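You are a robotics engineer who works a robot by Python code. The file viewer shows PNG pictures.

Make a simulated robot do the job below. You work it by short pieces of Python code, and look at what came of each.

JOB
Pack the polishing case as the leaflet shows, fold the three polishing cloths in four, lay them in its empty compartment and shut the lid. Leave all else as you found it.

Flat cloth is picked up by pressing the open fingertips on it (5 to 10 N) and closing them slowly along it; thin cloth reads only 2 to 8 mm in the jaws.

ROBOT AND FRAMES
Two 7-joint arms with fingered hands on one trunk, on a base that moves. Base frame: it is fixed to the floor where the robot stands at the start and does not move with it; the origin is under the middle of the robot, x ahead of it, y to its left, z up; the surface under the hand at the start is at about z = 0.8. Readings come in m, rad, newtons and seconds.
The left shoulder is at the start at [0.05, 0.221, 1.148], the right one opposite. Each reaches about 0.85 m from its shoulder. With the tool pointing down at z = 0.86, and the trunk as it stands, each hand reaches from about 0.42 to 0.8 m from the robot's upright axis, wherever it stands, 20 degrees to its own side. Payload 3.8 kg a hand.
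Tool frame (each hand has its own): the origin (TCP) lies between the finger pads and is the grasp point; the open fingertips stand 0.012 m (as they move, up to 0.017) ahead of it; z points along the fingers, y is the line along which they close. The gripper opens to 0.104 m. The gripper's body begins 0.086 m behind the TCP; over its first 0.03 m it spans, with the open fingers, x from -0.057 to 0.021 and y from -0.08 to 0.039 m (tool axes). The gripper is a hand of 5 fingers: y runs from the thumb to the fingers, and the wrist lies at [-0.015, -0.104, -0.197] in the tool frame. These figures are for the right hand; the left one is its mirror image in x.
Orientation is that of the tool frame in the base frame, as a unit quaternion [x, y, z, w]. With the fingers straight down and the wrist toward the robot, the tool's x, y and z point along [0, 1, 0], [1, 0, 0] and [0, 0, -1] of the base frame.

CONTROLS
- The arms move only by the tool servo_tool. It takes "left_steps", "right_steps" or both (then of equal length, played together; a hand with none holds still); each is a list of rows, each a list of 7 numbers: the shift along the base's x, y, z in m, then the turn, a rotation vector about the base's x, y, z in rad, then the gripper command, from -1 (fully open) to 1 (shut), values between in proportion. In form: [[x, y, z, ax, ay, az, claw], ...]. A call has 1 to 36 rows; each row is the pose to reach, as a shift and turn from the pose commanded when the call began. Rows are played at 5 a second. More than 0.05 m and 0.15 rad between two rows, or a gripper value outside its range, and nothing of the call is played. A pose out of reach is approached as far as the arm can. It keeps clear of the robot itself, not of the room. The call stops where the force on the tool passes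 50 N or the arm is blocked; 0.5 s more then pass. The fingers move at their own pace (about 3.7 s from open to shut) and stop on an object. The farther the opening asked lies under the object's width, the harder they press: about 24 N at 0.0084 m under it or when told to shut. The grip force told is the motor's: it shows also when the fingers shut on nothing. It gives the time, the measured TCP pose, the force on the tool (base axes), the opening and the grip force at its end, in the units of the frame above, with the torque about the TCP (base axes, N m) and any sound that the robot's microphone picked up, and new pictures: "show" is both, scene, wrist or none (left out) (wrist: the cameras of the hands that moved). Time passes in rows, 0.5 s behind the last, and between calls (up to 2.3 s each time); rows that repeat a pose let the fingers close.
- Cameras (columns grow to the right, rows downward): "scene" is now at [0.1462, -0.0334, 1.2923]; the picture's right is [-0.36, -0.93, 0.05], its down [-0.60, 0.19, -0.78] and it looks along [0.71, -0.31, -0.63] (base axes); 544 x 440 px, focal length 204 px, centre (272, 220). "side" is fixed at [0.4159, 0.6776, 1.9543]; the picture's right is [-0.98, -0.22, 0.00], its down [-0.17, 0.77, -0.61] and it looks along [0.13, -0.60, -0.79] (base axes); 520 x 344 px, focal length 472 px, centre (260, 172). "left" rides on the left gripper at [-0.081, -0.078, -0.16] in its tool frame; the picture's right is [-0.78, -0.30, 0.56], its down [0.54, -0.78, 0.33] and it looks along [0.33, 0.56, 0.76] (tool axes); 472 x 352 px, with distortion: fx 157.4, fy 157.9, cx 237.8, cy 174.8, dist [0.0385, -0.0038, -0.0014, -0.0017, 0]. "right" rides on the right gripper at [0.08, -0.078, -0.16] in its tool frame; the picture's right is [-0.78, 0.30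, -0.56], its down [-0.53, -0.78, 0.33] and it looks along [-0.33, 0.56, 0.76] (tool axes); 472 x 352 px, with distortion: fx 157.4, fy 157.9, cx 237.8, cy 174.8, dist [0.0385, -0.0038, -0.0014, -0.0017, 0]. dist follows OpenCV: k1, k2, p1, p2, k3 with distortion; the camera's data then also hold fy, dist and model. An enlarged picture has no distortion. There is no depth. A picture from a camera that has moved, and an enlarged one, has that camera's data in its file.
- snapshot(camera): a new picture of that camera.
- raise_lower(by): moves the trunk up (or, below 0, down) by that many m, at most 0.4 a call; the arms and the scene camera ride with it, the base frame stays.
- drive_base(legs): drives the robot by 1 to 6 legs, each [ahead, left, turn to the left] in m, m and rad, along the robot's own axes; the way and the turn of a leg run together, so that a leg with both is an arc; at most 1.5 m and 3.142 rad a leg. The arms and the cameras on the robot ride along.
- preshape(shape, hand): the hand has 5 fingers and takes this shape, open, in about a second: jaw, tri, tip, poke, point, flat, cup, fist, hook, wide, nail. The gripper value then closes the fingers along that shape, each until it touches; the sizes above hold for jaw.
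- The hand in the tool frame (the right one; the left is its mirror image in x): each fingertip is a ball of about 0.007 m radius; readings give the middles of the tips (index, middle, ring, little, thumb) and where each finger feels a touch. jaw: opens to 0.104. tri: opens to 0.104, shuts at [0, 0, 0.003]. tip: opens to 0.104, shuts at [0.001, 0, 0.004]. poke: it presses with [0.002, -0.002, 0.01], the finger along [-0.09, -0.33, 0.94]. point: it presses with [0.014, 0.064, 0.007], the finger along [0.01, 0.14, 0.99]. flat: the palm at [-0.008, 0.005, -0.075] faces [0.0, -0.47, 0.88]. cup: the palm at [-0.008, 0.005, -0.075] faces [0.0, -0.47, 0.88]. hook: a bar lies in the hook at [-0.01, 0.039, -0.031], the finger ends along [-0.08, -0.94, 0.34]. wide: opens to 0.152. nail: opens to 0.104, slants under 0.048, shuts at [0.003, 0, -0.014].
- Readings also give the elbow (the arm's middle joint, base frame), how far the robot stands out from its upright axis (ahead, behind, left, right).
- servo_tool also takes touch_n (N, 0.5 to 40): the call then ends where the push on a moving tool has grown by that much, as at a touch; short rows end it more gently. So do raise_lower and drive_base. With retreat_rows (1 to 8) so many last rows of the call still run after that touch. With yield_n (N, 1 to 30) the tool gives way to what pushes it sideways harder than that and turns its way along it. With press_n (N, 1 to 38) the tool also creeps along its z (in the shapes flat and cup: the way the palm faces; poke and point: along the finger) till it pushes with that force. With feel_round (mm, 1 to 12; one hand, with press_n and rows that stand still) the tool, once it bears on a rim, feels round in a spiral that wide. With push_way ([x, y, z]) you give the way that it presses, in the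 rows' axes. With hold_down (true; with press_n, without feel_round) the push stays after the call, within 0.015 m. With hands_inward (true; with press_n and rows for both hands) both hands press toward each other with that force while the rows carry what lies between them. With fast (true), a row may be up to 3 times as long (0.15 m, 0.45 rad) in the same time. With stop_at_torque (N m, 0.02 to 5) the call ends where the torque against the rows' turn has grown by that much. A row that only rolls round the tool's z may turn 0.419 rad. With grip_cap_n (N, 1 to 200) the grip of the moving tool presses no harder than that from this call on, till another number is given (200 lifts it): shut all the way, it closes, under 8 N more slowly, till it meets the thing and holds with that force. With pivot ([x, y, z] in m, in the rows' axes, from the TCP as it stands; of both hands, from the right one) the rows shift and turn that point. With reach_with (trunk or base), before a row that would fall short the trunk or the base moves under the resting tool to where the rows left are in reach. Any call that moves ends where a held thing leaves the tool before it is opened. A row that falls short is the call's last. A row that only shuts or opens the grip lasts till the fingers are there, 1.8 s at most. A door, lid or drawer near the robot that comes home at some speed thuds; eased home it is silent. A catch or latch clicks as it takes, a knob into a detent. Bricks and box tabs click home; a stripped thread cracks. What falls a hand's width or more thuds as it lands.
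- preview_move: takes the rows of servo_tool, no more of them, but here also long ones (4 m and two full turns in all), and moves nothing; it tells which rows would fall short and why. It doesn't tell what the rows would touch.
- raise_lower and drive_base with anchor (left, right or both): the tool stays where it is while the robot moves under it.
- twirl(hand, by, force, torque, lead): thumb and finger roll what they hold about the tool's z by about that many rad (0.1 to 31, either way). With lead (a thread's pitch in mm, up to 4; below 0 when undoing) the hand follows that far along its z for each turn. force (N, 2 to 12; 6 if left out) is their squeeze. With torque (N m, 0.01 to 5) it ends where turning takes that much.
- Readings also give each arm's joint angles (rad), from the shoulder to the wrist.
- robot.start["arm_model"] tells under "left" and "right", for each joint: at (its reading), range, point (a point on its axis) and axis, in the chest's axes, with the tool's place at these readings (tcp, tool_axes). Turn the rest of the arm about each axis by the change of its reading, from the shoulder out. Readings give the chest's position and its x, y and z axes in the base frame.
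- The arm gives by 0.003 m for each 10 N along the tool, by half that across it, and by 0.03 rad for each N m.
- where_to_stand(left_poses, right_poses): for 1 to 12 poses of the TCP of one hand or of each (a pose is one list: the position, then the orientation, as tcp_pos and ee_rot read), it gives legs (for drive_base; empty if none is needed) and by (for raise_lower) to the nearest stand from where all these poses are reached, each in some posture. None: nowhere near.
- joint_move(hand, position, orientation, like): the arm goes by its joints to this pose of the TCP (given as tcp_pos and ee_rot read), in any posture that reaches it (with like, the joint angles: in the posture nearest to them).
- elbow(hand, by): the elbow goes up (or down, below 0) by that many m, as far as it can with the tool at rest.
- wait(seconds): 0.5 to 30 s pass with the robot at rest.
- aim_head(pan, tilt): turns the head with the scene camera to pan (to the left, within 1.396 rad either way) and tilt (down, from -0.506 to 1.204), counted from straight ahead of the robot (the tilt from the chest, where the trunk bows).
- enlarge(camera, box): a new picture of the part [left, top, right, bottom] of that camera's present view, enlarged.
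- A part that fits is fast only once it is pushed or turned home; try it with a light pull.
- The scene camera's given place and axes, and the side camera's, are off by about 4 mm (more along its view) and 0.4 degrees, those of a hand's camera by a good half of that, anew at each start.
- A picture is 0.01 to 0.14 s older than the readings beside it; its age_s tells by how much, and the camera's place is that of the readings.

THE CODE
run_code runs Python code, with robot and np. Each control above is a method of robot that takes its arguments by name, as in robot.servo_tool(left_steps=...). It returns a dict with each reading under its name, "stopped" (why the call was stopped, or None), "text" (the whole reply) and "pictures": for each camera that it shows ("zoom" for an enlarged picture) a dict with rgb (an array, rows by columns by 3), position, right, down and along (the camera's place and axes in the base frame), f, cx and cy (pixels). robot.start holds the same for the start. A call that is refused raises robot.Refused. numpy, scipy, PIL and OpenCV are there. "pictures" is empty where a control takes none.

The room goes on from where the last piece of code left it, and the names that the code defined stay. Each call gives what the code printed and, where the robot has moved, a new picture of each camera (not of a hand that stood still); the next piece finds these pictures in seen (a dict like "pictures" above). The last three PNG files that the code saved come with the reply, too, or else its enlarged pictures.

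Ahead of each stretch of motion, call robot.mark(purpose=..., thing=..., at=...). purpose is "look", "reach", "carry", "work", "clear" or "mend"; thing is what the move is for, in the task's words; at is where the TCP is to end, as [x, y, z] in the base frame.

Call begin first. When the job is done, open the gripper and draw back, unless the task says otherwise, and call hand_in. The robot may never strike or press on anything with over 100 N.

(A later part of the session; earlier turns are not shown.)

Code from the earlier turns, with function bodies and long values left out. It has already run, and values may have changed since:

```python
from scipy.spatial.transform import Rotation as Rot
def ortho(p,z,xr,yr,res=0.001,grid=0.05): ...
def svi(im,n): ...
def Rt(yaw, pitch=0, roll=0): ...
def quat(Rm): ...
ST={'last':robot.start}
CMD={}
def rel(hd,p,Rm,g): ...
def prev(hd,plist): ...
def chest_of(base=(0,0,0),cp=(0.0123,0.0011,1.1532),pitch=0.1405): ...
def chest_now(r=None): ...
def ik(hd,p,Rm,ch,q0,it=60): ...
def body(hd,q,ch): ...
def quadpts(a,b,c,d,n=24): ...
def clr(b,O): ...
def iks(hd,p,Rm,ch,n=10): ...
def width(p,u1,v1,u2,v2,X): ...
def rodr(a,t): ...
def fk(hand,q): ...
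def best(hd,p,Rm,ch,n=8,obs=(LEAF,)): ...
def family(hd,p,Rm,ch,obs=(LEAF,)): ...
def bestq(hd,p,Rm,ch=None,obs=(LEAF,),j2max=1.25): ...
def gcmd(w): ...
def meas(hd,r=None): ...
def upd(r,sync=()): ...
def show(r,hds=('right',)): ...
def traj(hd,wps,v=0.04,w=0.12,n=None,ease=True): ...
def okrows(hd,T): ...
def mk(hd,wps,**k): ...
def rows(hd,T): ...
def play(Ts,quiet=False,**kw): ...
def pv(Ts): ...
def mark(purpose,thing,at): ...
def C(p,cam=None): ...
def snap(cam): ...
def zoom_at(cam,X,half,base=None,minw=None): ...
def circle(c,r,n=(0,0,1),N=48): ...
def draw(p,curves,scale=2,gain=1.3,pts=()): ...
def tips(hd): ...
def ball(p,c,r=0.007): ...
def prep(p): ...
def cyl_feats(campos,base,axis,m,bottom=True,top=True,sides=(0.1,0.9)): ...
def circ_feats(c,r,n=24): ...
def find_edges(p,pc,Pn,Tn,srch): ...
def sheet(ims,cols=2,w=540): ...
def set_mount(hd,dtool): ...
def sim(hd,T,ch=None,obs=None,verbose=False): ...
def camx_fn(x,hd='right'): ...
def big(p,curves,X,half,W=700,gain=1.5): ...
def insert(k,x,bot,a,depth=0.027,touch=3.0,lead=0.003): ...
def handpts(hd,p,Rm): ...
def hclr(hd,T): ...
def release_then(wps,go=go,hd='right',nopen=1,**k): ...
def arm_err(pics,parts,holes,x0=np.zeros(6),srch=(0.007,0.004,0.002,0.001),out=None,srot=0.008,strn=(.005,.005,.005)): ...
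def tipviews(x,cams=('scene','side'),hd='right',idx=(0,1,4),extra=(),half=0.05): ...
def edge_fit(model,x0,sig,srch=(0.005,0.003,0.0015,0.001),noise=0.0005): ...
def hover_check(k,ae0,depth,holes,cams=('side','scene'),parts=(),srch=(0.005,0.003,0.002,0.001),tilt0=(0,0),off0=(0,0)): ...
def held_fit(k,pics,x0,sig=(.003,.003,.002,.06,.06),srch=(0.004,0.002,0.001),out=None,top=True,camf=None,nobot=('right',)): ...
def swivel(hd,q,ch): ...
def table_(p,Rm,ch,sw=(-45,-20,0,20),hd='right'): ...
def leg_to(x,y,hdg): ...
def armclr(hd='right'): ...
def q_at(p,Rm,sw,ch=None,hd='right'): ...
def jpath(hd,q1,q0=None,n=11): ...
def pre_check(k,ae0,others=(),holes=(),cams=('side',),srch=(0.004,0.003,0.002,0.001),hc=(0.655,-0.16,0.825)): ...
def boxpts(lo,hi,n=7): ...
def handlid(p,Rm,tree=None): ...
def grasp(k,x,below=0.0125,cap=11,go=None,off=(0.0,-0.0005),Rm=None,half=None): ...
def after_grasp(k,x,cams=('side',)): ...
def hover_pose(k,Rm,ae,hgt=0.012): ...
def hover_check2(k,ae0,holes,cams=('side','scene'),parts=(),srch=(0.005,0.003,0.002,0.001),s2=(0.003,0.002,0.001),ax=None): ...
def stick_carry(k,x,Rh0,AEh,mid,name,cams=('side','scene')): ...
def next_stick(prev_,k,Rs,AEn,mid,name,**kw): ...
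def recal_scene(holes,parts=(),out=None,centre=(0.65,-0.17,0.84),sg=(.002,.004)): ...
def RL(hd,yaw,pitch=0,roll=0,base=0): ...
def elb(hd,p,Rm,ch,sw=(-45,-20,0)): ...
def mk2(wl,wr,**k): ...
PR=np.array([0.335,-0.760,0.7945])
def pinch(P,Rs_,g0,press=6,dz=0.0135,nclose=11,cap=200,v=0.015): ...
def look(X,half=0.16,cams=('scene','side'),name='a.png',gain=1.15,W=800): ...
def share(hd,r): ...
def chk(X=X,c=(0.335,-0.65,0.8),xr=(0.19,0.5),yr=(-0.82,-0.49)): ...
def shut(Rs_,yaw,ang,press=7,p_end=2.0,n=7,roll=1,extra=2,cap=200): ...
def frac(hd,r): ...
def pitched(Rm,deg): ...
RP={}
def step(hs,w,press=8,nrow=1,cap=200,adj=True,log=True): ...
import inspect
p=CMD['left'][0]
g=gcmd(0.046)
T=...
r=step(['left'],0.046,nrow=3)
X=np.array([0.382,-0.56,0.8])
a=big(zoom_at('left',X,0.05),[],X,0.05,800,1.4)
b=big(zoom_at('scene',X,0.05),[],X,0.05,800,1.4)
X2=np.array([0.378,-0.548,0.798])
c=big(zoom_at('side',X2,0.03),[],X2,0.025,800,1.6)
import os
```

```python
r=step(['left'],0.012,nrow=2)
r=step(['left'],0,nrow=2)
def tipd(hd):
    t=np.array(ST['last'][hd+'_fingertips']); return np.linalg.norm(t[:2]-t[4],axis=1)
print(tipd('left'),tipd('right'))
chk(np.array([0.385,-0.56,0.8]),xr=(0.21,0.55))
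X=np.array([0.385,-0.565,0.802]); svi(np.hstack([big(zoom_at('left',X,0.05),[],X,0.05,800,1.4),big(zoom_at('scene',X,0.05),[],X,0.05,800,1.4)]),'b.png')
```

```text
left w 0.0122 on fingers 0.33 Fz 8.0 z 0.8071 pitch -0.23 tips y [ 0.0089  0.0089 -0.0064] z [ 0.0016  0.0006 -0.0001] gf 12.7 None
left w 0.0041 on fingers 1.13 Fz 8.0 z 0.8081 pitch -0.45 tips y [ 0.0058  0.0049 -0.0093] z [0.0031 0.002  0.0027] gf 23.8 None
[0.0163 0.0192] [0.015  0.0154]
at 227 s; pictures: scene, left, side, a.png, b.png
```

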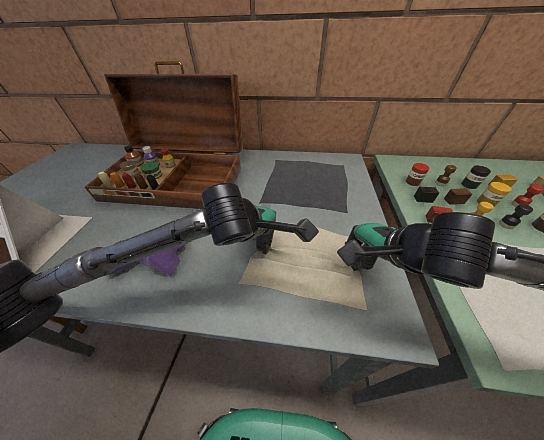

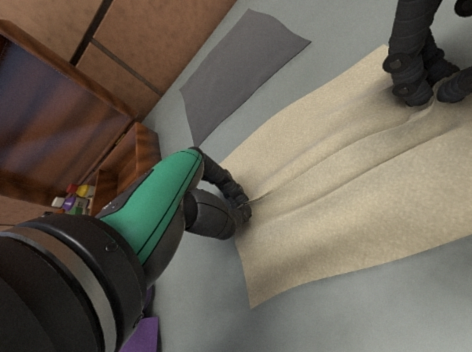

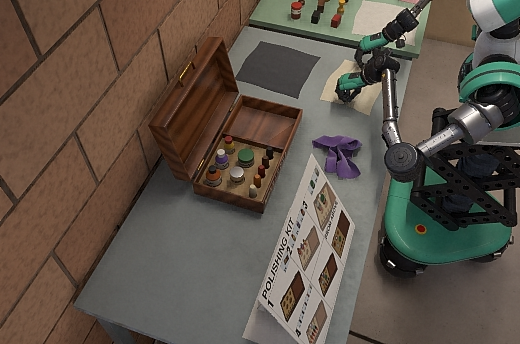

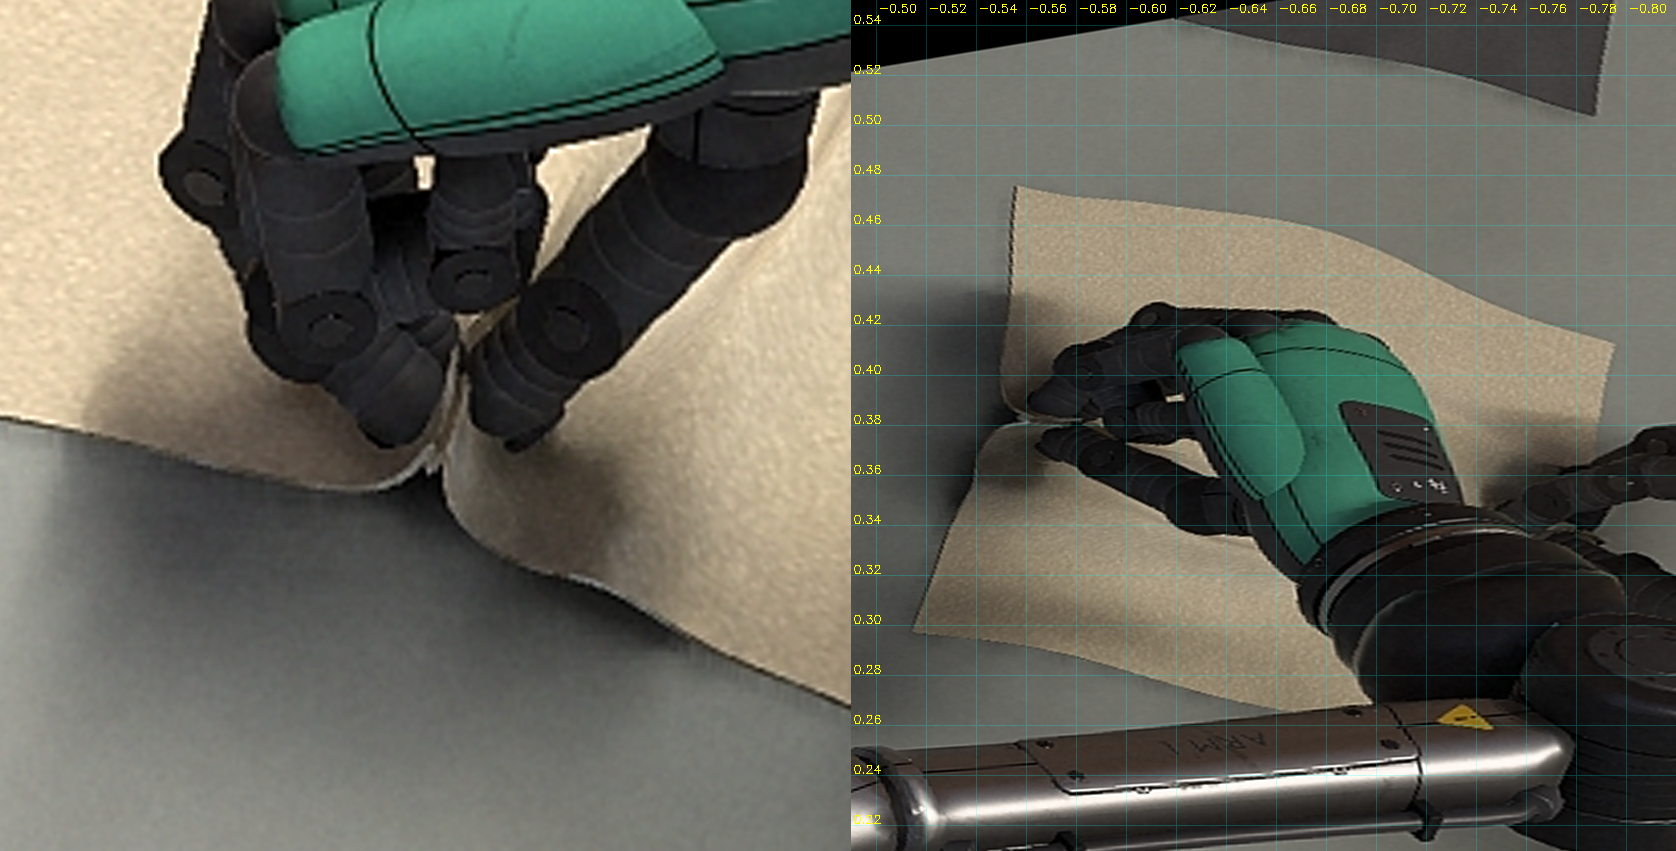

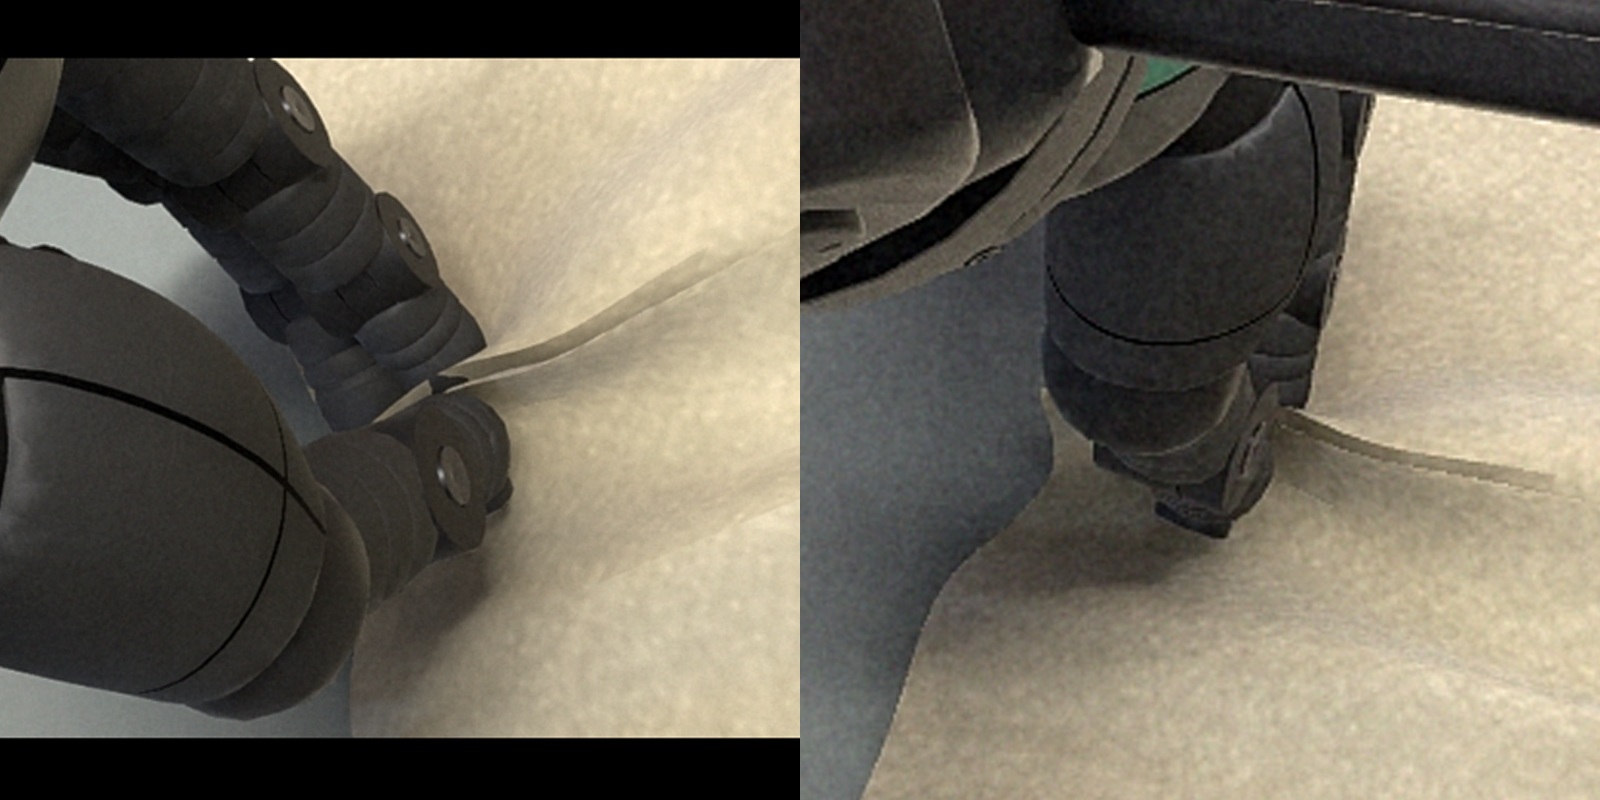

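```python
HS=('left','right')
def pair_init():
    global PR
    pl,pr=CMD['left'][0],CMD['right'][0]; d=pl-pr; psi=np.degrees(np.arctan2(-d[0],d[1])); c=(pl+pr)/2
    Rz=Rot.from_euler('z',psi,degrees=True).as_matrix()
    PR={'c':c,'psi':psi,'sep':np.linalg.norm(d[:2]),'R':{hd:Rz.T@CMD[hd][1] for hd in HS}}
    print('pair',c,psi,PR['sep'])
def pair(c,psi,th,sep=None,g=1.0,dyaw=0):
    sep=sep or PR['sep']; Rz=Rot.from_euler('z',psi,degrees=True).as_matrix(); Rp=Rz@Rot.from_euler('y',-th,degrees=True).as_matrix()
    return {hd:(np.array(c)+s*Rz[:,1]*sep/2,Rp@PR['R'][hd],g) for hd,s in(('left',1),('right',-1))}
def pT(L): return {hd:[x[hd] for x in L] for hd in HS}
for hd in HS: CMD[hd][0],CMD[hd][1]=meas(hd)
pair_init()
c0=PR['c']; ps0=PR['psi']
def sm(t): return t*t*(3-2*t)
n=10
L1=[pair(c0+np.array([-0.004*t,0,(0.918-c0[2])*(0.35*t+0.65*sm(t))]),ps0+(-9-ps0)*t,-14*t) for t in np.arange(1,n+1)/n]
c1=c0+[-0.004,0,0.918-c0[2]]; f=np.array([np.cos(np.radians(-9)),np.sin(np.radians(-9)),0])
def lay(c1,psi,th0,th1,D,z1,n=12,sep=None):
    f=np.array([np.cos(np.radians(psi)),np.sin(np.radians(psi)),0]); L=[]
    for t in np.arange(1,n+1)/n:
        s=0.4*t+0.6*sm(t); a=0.5*s+0.5*np.sin(s*np.pi/2); b=0.6*s+0.4*(1-np.cos(s*np.pi/2))
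        L.append(pair(c1+f*D*a+np.array([0,0,(z1-c1[2])*b]),psi,th0+(th1-th0)*s,sep))
    return L
L2=lay(c1,-9,-14,-25,0.115,0.820)
print(pv(pT(L1+L2)))
print(L2[-1]['left'][0],L2[-1]['right'][0])
```

```text
pair [ 0.3612 -0.6631  0.8092] -14.072035429483282 0.19412555215633
every row is in reach
[ 0.486  -0.5853  0.82  ] [ 0.4556 -0.777   0.82  ]
at 227 s; pictures: scene, side
```

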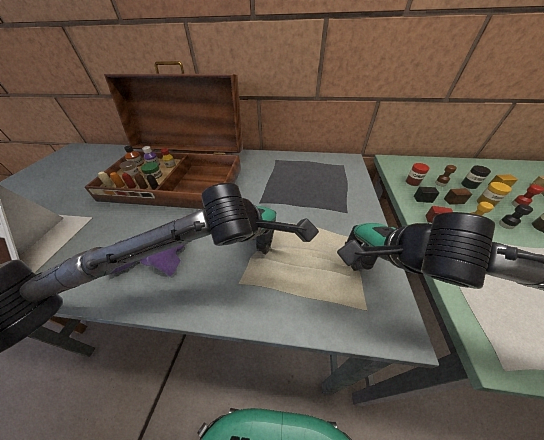

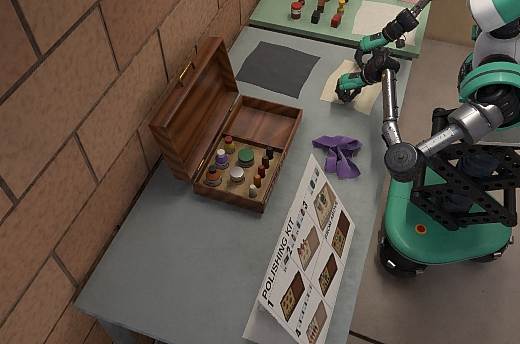

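```python
L1=[pair(c0+np.array([-0.010*t,0,(0.918-c0[2])*(0.35*t+0.65*sm(t))]),ps0+(-9-ps0)*t,-14*t) for t in np.arange(1,n+1)/n]
c1=c0+[-0.010,0,0.918-c0[2]]
mark('work','fold the cream polishing cloth',L1[-1]['right'][0])
r=play(pT(L1)); print(tipd('left'),tipd('right'),armclr('right'),armclr('left'))
def views(X,half,cams=('side','scene'),W=800,gain=1.3,name='a.png'):
    X=np.array(X); svi(np.hstack([big(zoom_at(c,X,half),[],X,half,W,gain) for c in cams]),name)
views((0.35,-0.66,0.86),0.16); views((0.35,-0.66,0.86),0.13,('left','right'),name='b.png')
```

```text
t 229.7 stopped: None
  left [ 0.3659 -0.567   0.9134] ypr [-7.7 14.9  0.5] F [0.0, -0.1, 0.0] w 0.0019 gf 23.9 q [1.54, 0.61, -1.06, 2.05, 1.12, -1.87, 1.18] elb [0.2549, -0.251, 1.0018]
  right [ 0.3364 -0.7589  0.9164] ypr [ 9.1 13.4  5.2] F [-0.2, -0.1, -0.6] w 0.0032 gf 23.6 q [1.66, 1.02, -1.17, 2.19, 1.38, -1.52, 0.93] elb [0.1099, -1.065, 1.0431]
  | left joints allow a turn about the tool's z of: [3.142, -2.443]
  | right joints allow a turn about the tool's z of: [2.618, -3.491]
[0.0141 0.0171] [0.0145 0.0151] swivel -10 leaf 0.614 lid 0.463 swivel -21 leaf 0.159 lid 0.338
at 232 s; pictures: scene, right, left, side, a.png, b.png
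```

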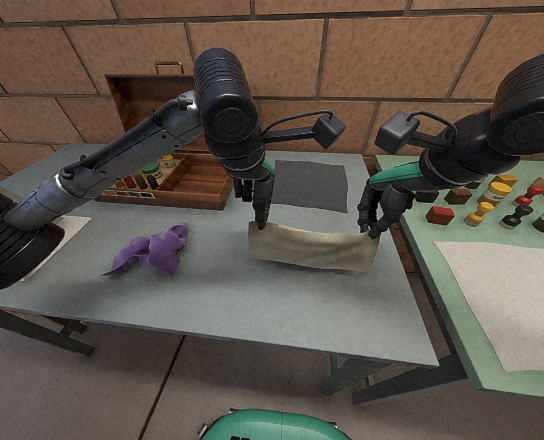

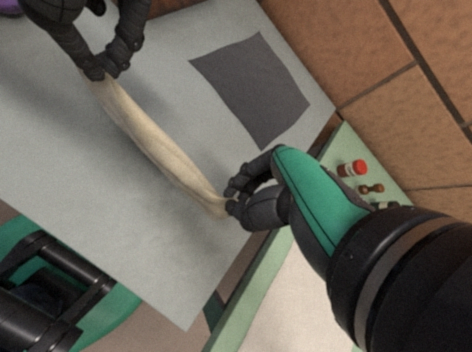

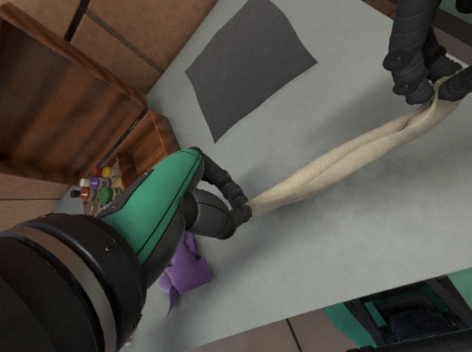

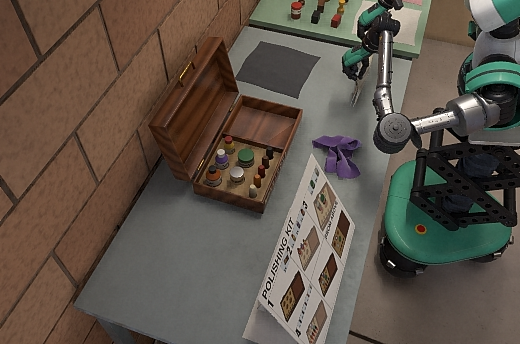

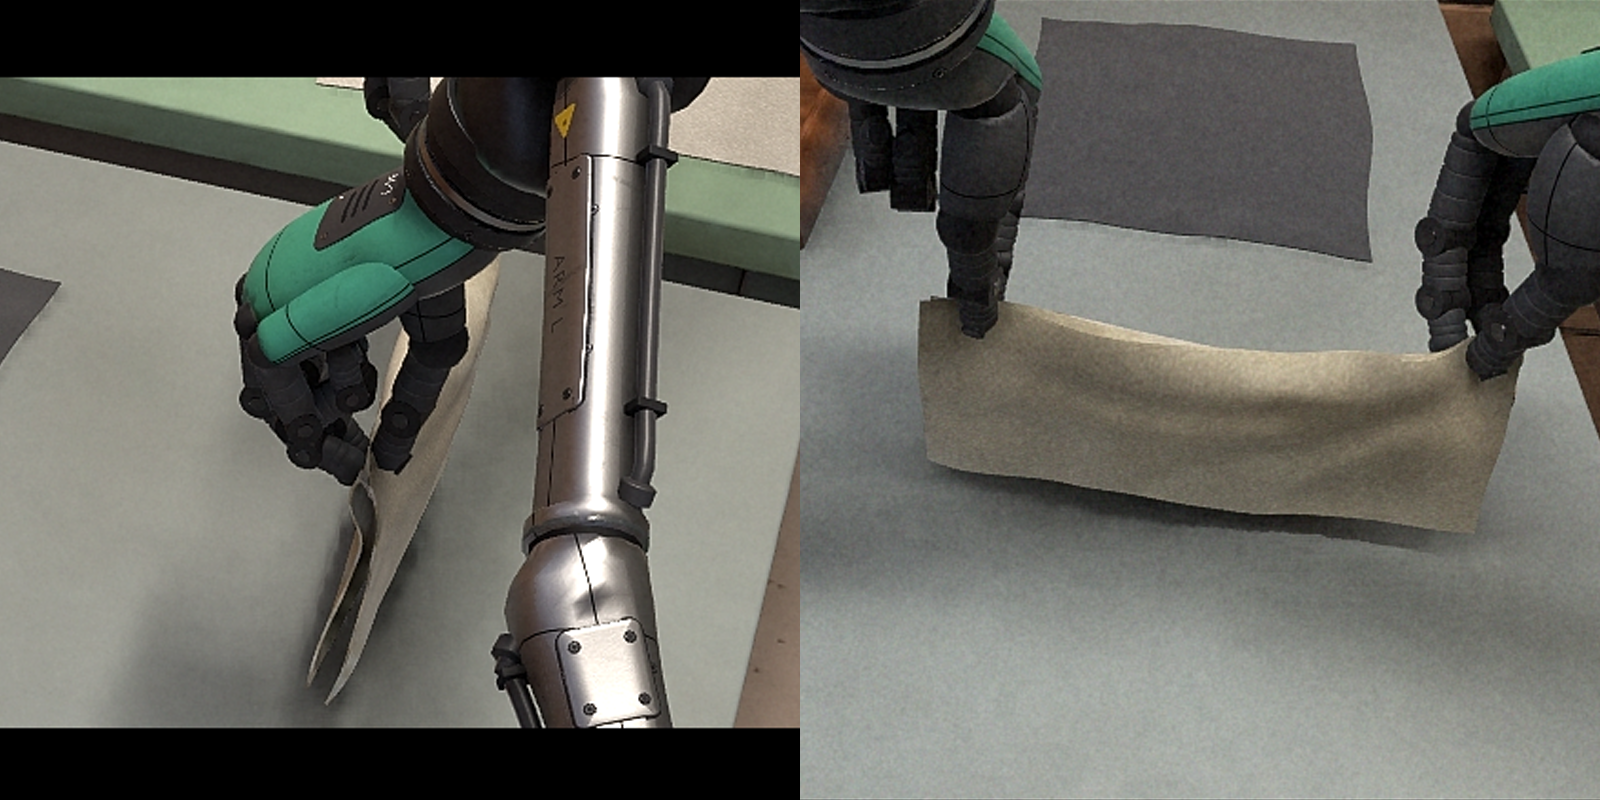

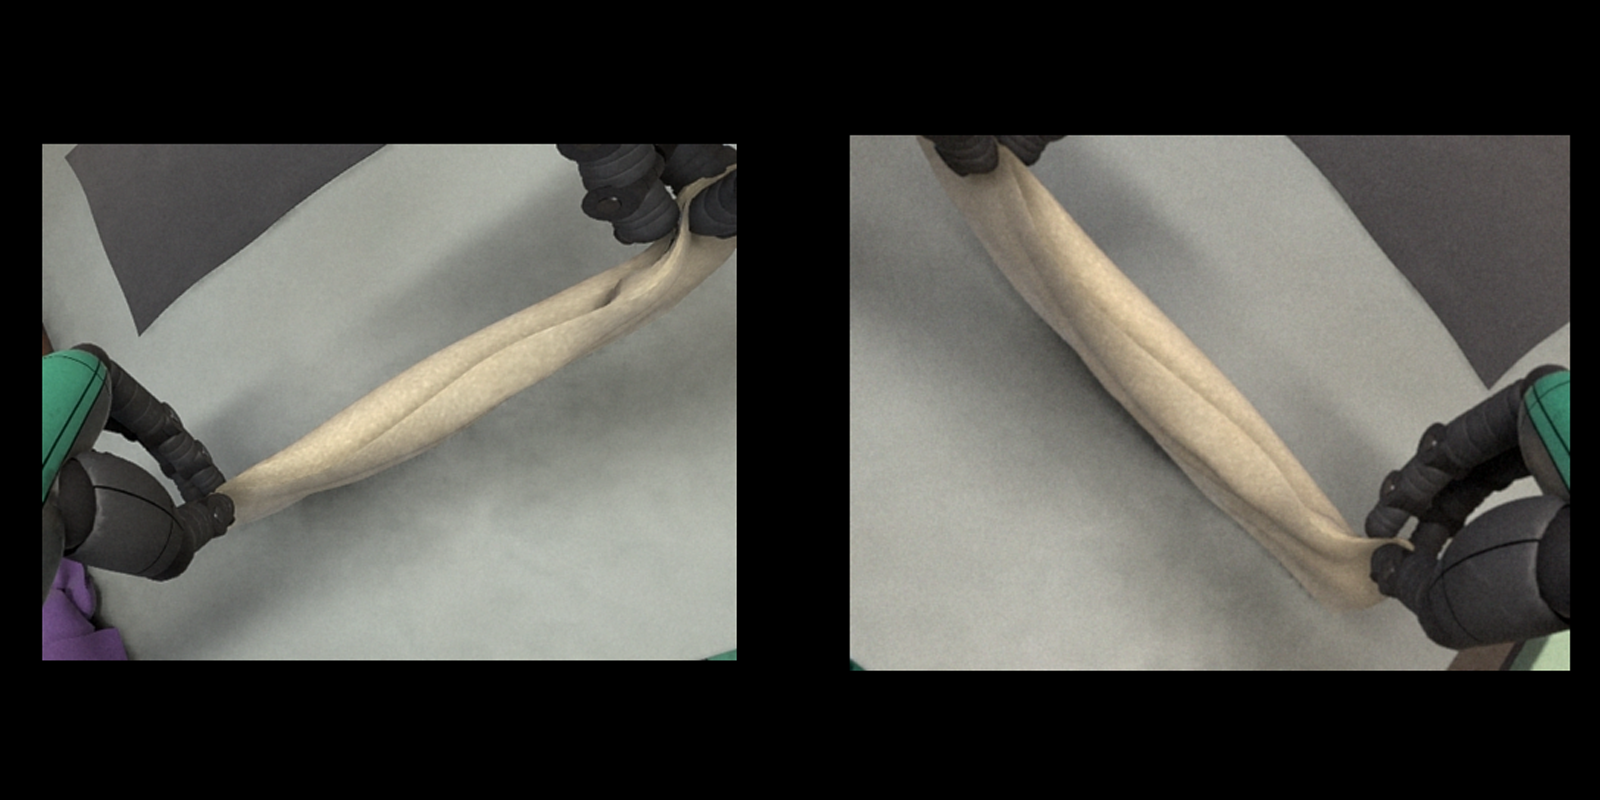

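```python
L2=lay(c1,-9,-14,-26,0.115,0.819,n=12,sep=0.197)
mark('work','fold the cream polishing cloth',L2[-1]['right'][0])
r=play(pT(L2)); print(tipd('left'),tipd('right'),armclr('right'),armclr('left'))
print(tips('left')[[0,1,4]],tips('right')[[0,1,4]])
views((0.42,-0.66,0.81),0.16); views((0.42,-0.67,0.81),0.13,('left','right'),name='b.png')
```

```text
t 234.6 stopped: None
  left [ 0.4809 -0.584   0.8188] ypr [-8.1 25.8  0.1] F [0.3, 0.0, 0.7] w 0.0016 gf 24.0 q [1.53, 0.39, -1.2, 1.37, 1.11, -1.63, 0.83] elb [0.2739, -0.313, 0.9901]
  right [ 0.4505 -0.7786  0.817 ] ypr [10.5 24.4  9.1] F [-0.6, 0.2, 0.0] w 0.003 gf 23.8 q [1.57, 0.74, -1.29, 1.54, 1.38, -1.41, 0.58] elb [0.1701, -1.0099, 1.0081]
  | left joints allow a turn about the tool's z of: [1.571, -1.396]
  | right joints allow a turn about the tool's z of: [1.92, -1.571]
[0.0152 0.0163] [0.0145 0.0151] swivel -12 leaf 0.617 lid 0.374 swivel -21 leaf 0.199 lid 0.203
[[ 0.4833 -0.5877  0.8132]
 [ 0.4839 -0.5767  0.8144]
 [ 0.471  -0.5838  0.8212]] [[ 0.4556 -0.7681  0.8125]
 [ 0.4566 -0.7859  0.8112]
 [ 0.4462 -0.7775  0.8184]]
at 235 s; pictures: scene, right, left, side, a.png, b.png
```

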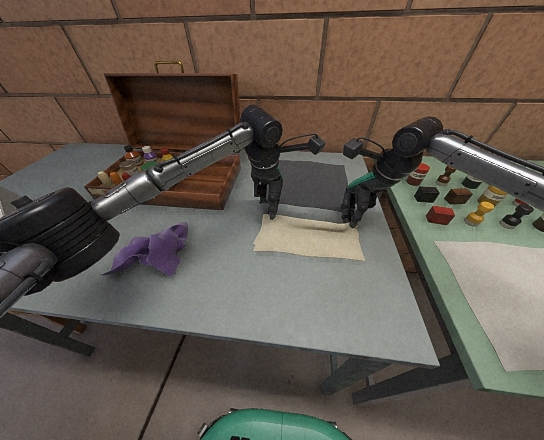

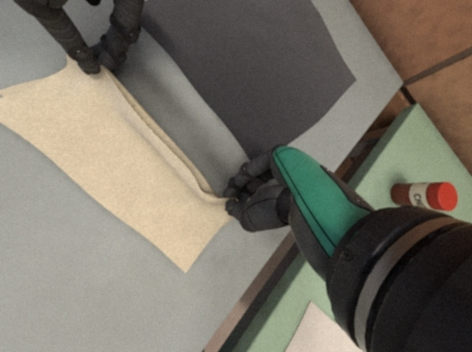

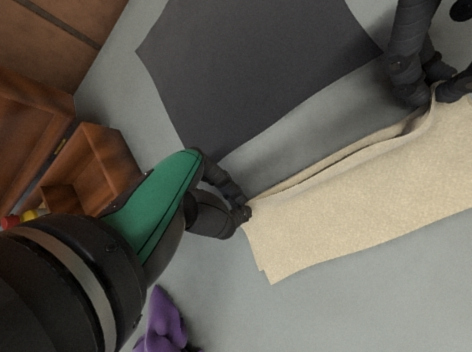

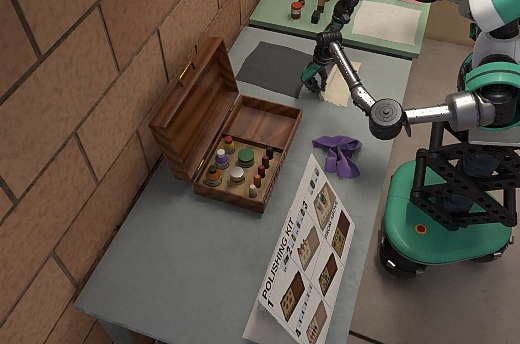

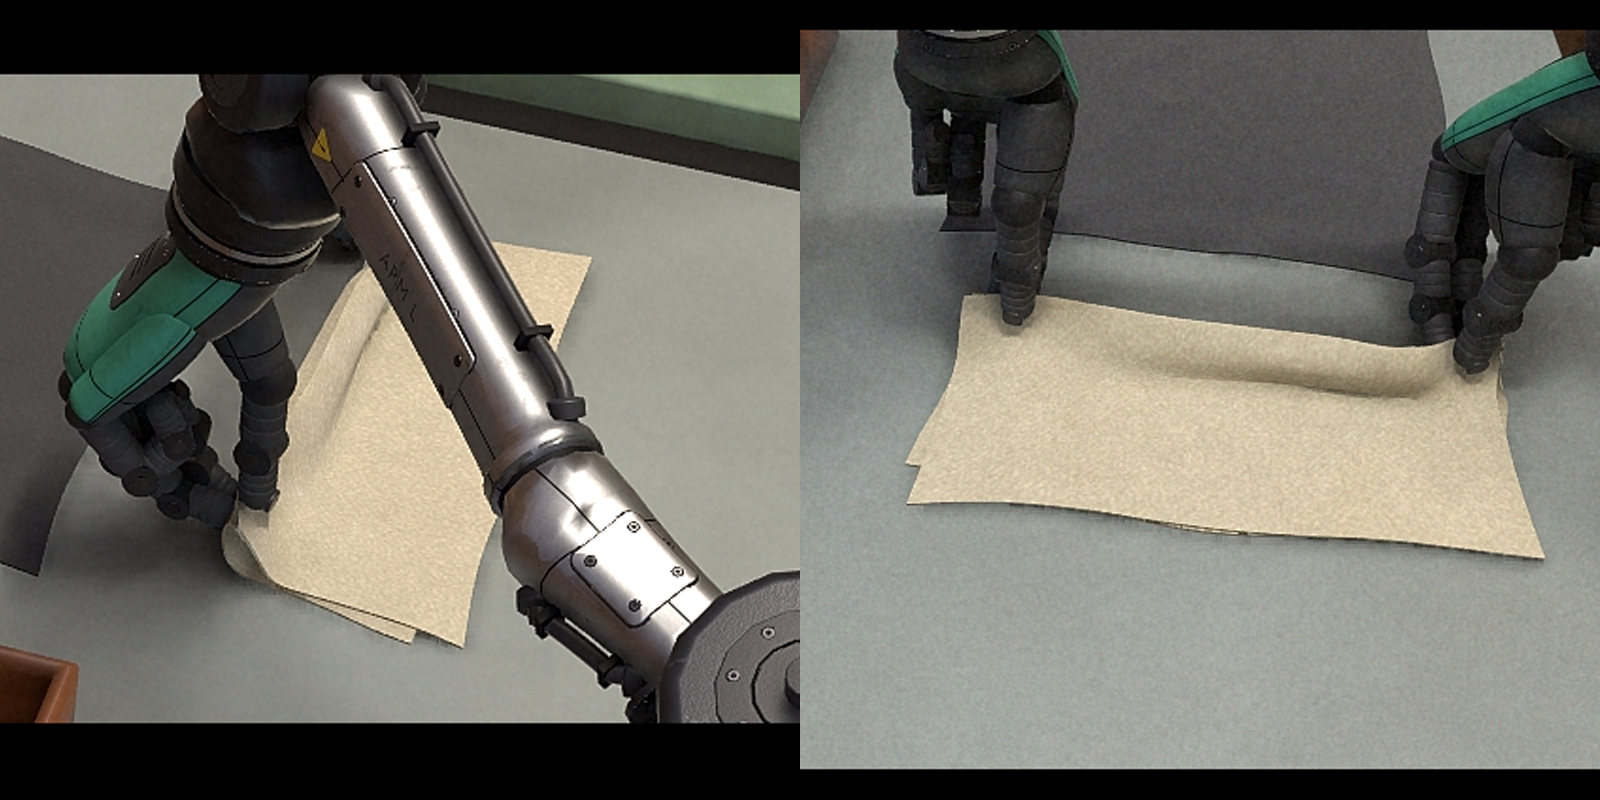

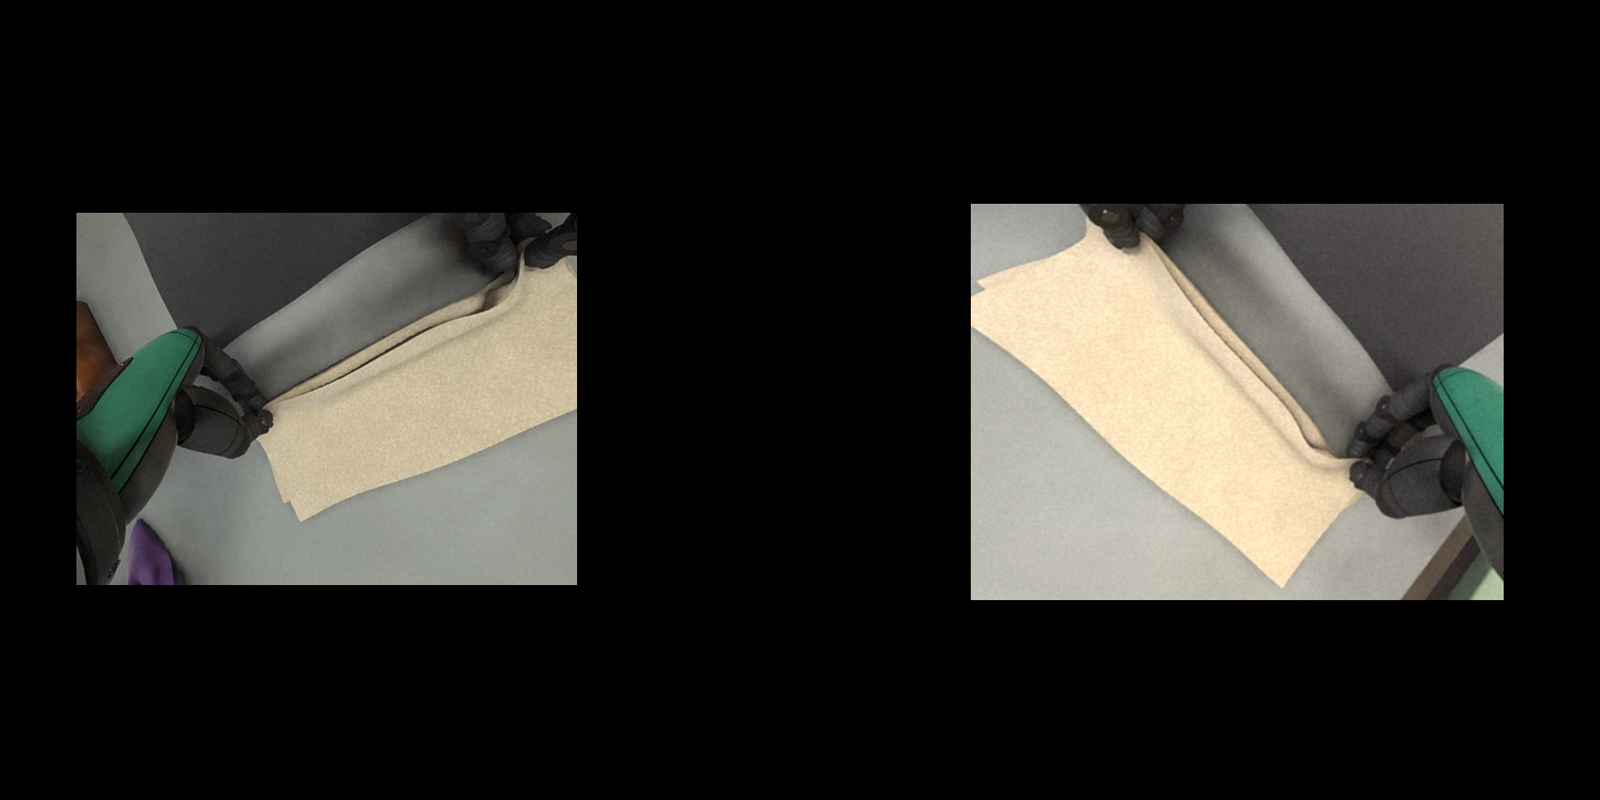

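```python
f=np.array([np.cos(np.radians(-9)),np.sin(np.radians(-9)),0]); g1=gcmd(0.022); g2=gcmd(0.06)
Ts={}
for hd in HS:
    p,Rm,_=CMD[hd]; Ts[hd]=[(p,Rm,g1)]*2+[(p+f*d+[0,0,h],Rm,g1) for d,h in((0.008,0.001),(0.018,0.004),(0.027,0.012),(0.031,0.026))]
sv0={hd:list(CMD[hd]) for hd in HS}
for hd in HS: CMD[hd]=list(Ts[hd][-1])
T2=mk2([(np.array([0.50,-0.60,0.885]),Rt(-25,-18),g1),(np.array([0.43,-0.68,0.885]),Rt(-99,0),g2)],[(np.array([0.53,-0.79,0.885]),Rt(6,-15,4),g1),(np.array([0.631,-0.79,0.88]),Rt(-2,0),gcmd(0.055))])
for hd in HS: CMD[hd]=sv0[hd]; Ts[hd]+=T2[hd]
print(len(Ts['left']),pv(Ts))
```

```text
23 every row is in reach
at 235 s; pictures: scene, side
```

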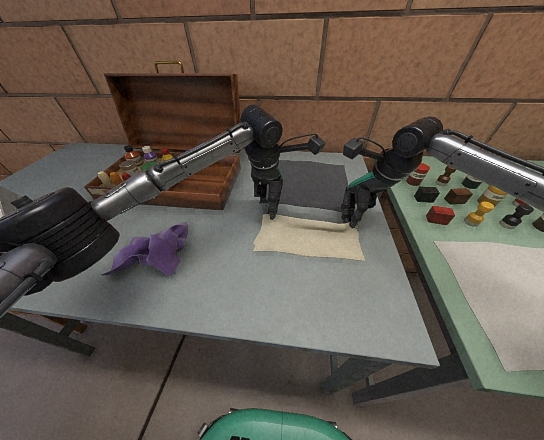

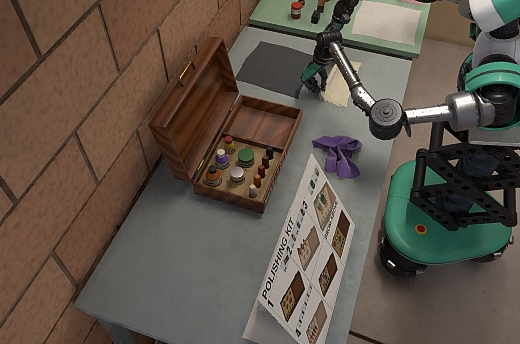

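```python
mark('clear','cream polishing cloth',Ts['right'][7][0])
r=play({hd:Ts[hd][:8] for hd in HS})
views((0.43,-0.67,0.81),0.16); views((0.44,-0.67,0.81),0.10,('left','right'),name='b.png')
```

```text
t 237.3 stopped: None
  left [ 0.5065 -0.5933  0.87  ] ypr [-16.2  21.8  -0. ] F [0.5, 0.0, -0.1] w 0.0224 gf 0.0 q [1.64, 0.35, -1.19, 1.29, 1.14, -1.61, 0.66] elb [0.2821, -0.326, 1.018]
  right [ 0.4923 -0.7856  0.8574] ypr [ 9.5 22.4  8.1] F [-0.7, -0.2, -0.5] w 0.0232 gf 0.1 q [1.65, 0.64, -1.25, 1.36, 1.38, -1.46, 0.5] elb [0.1912, -0.9881, 1.0249]
  | left joints allow a turn about the tool's z of: [1.222, -1.396]
  | right joints allow a turn about the tool's z of: [1.745, -1.222]
at 237 s; pictures: scene, right, left, side, a.png, b.png
```

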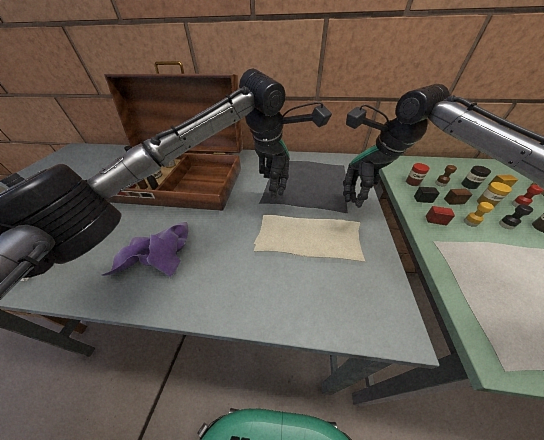

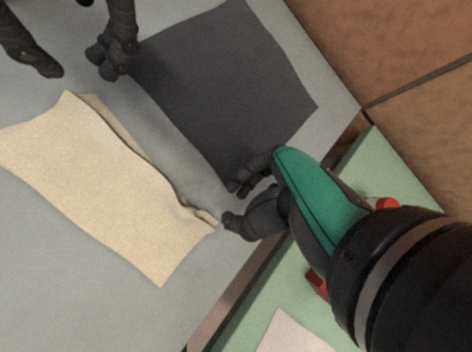

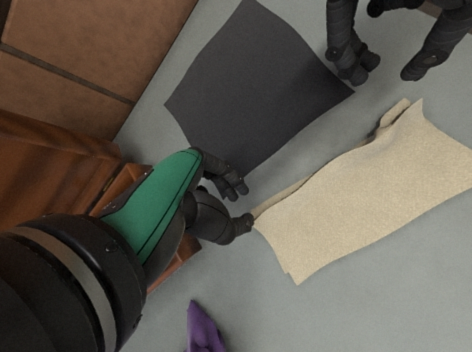

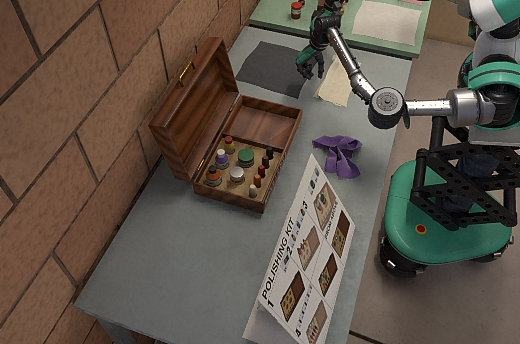

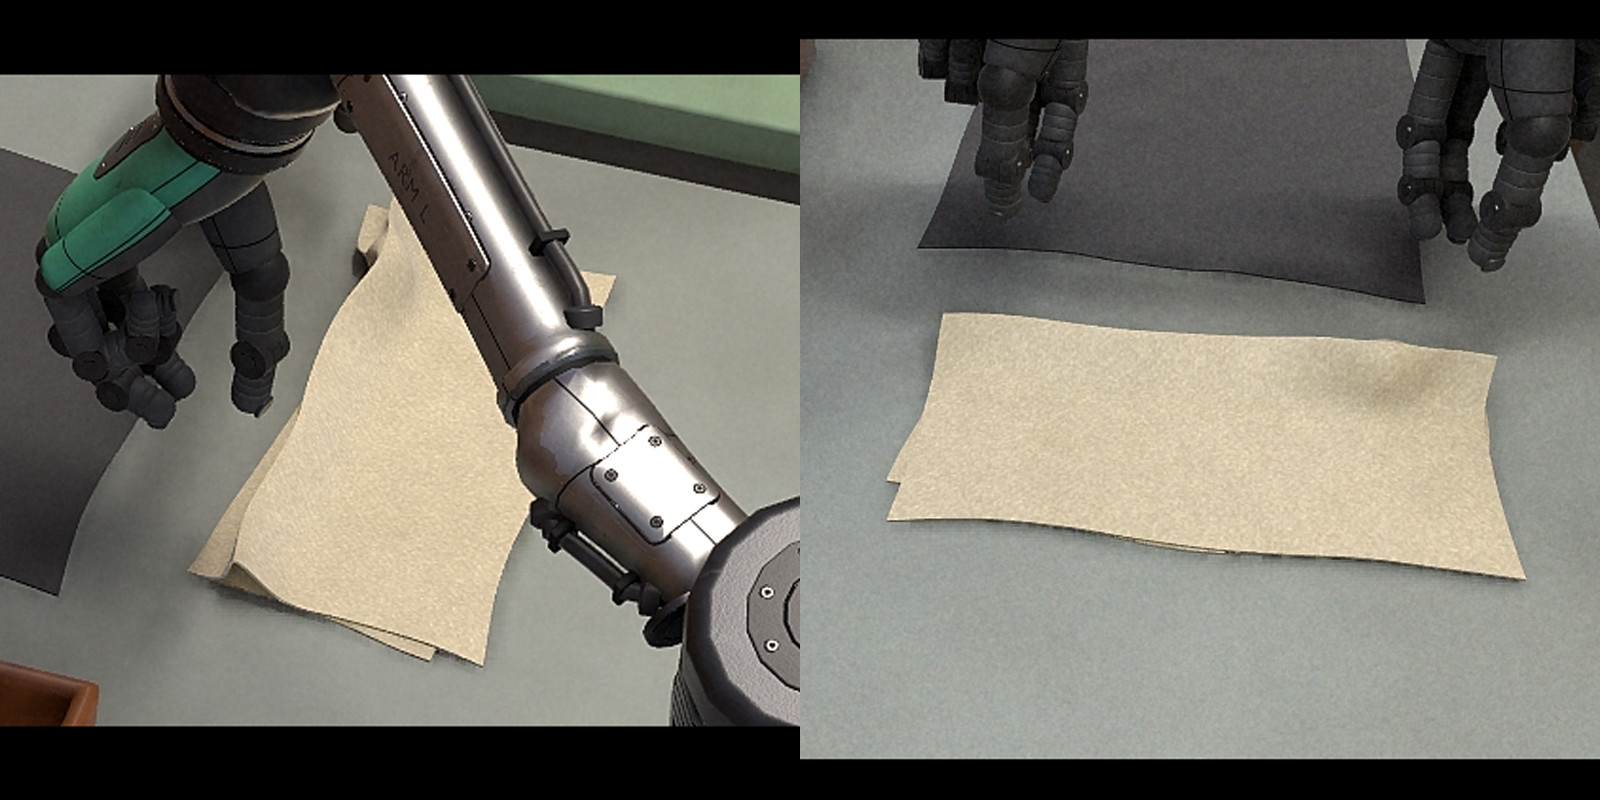

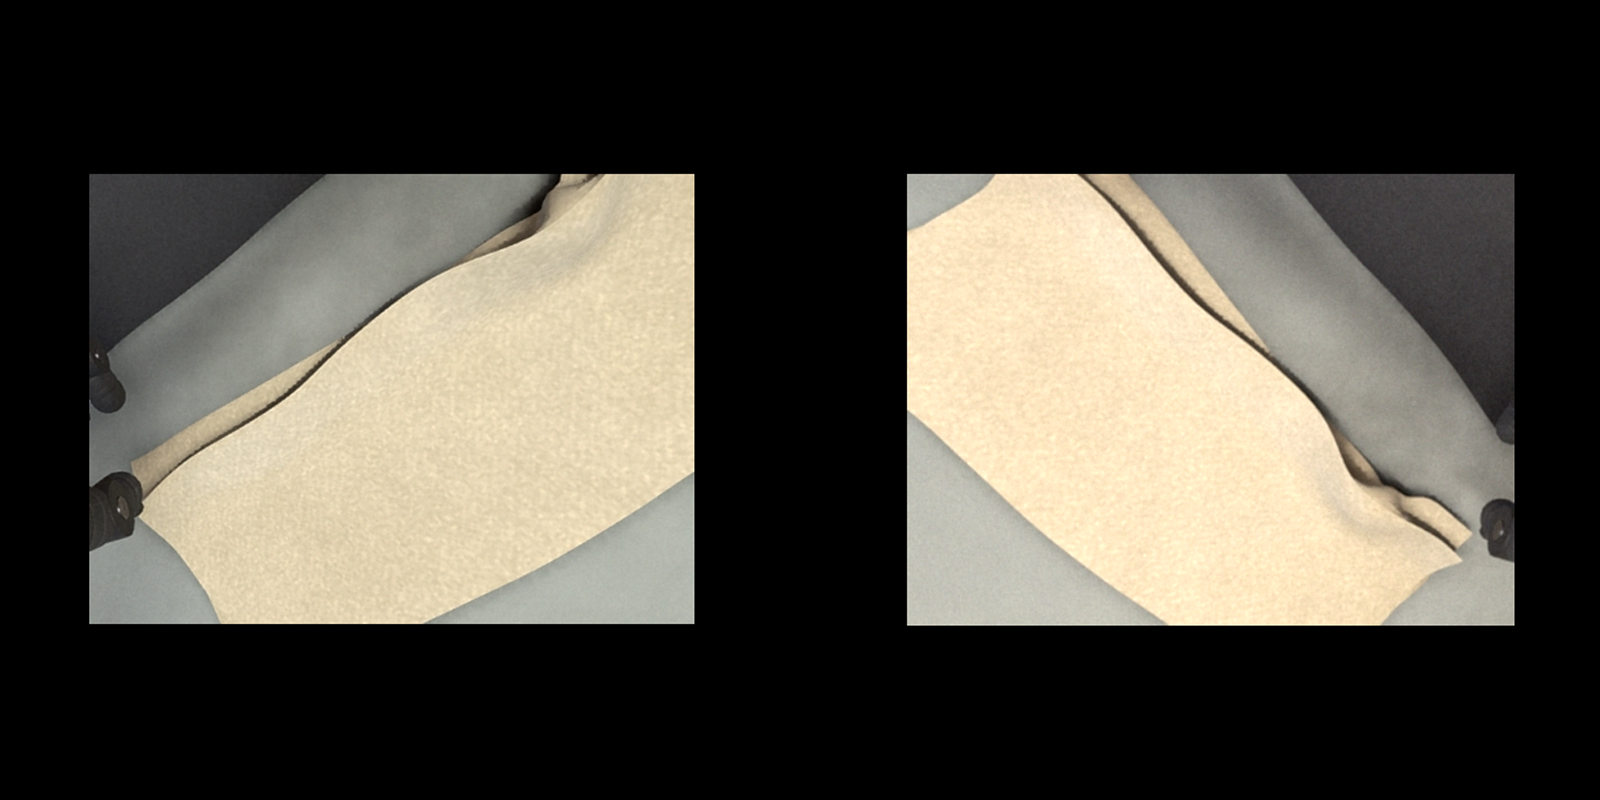

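```python
def plan(c,xr,yr,cams=('side','scene'),z=0.796,half=0.19,res=0.0004,name='a.png',vert=False):
    ims=[ortho(C(zoom_at(cam,c,half)),z,xr,yr,res,0.02) for cam in cams]
    svi((np.vstack if vert else np.hstack)(ims),name)
plan((0.42,-0.68,0.8),(0.32,0.56),(-0.84,-0.52),cams=('side','scene'))
svi(np.hstack([ortho(C(snap(c)),0.796,(0.32,0.56),(-0.84,-0.52),0.0004,0.02) for c in('left','right')]),'b.png')
```

```text
at 237 s; pictures: a.png, b.png
```

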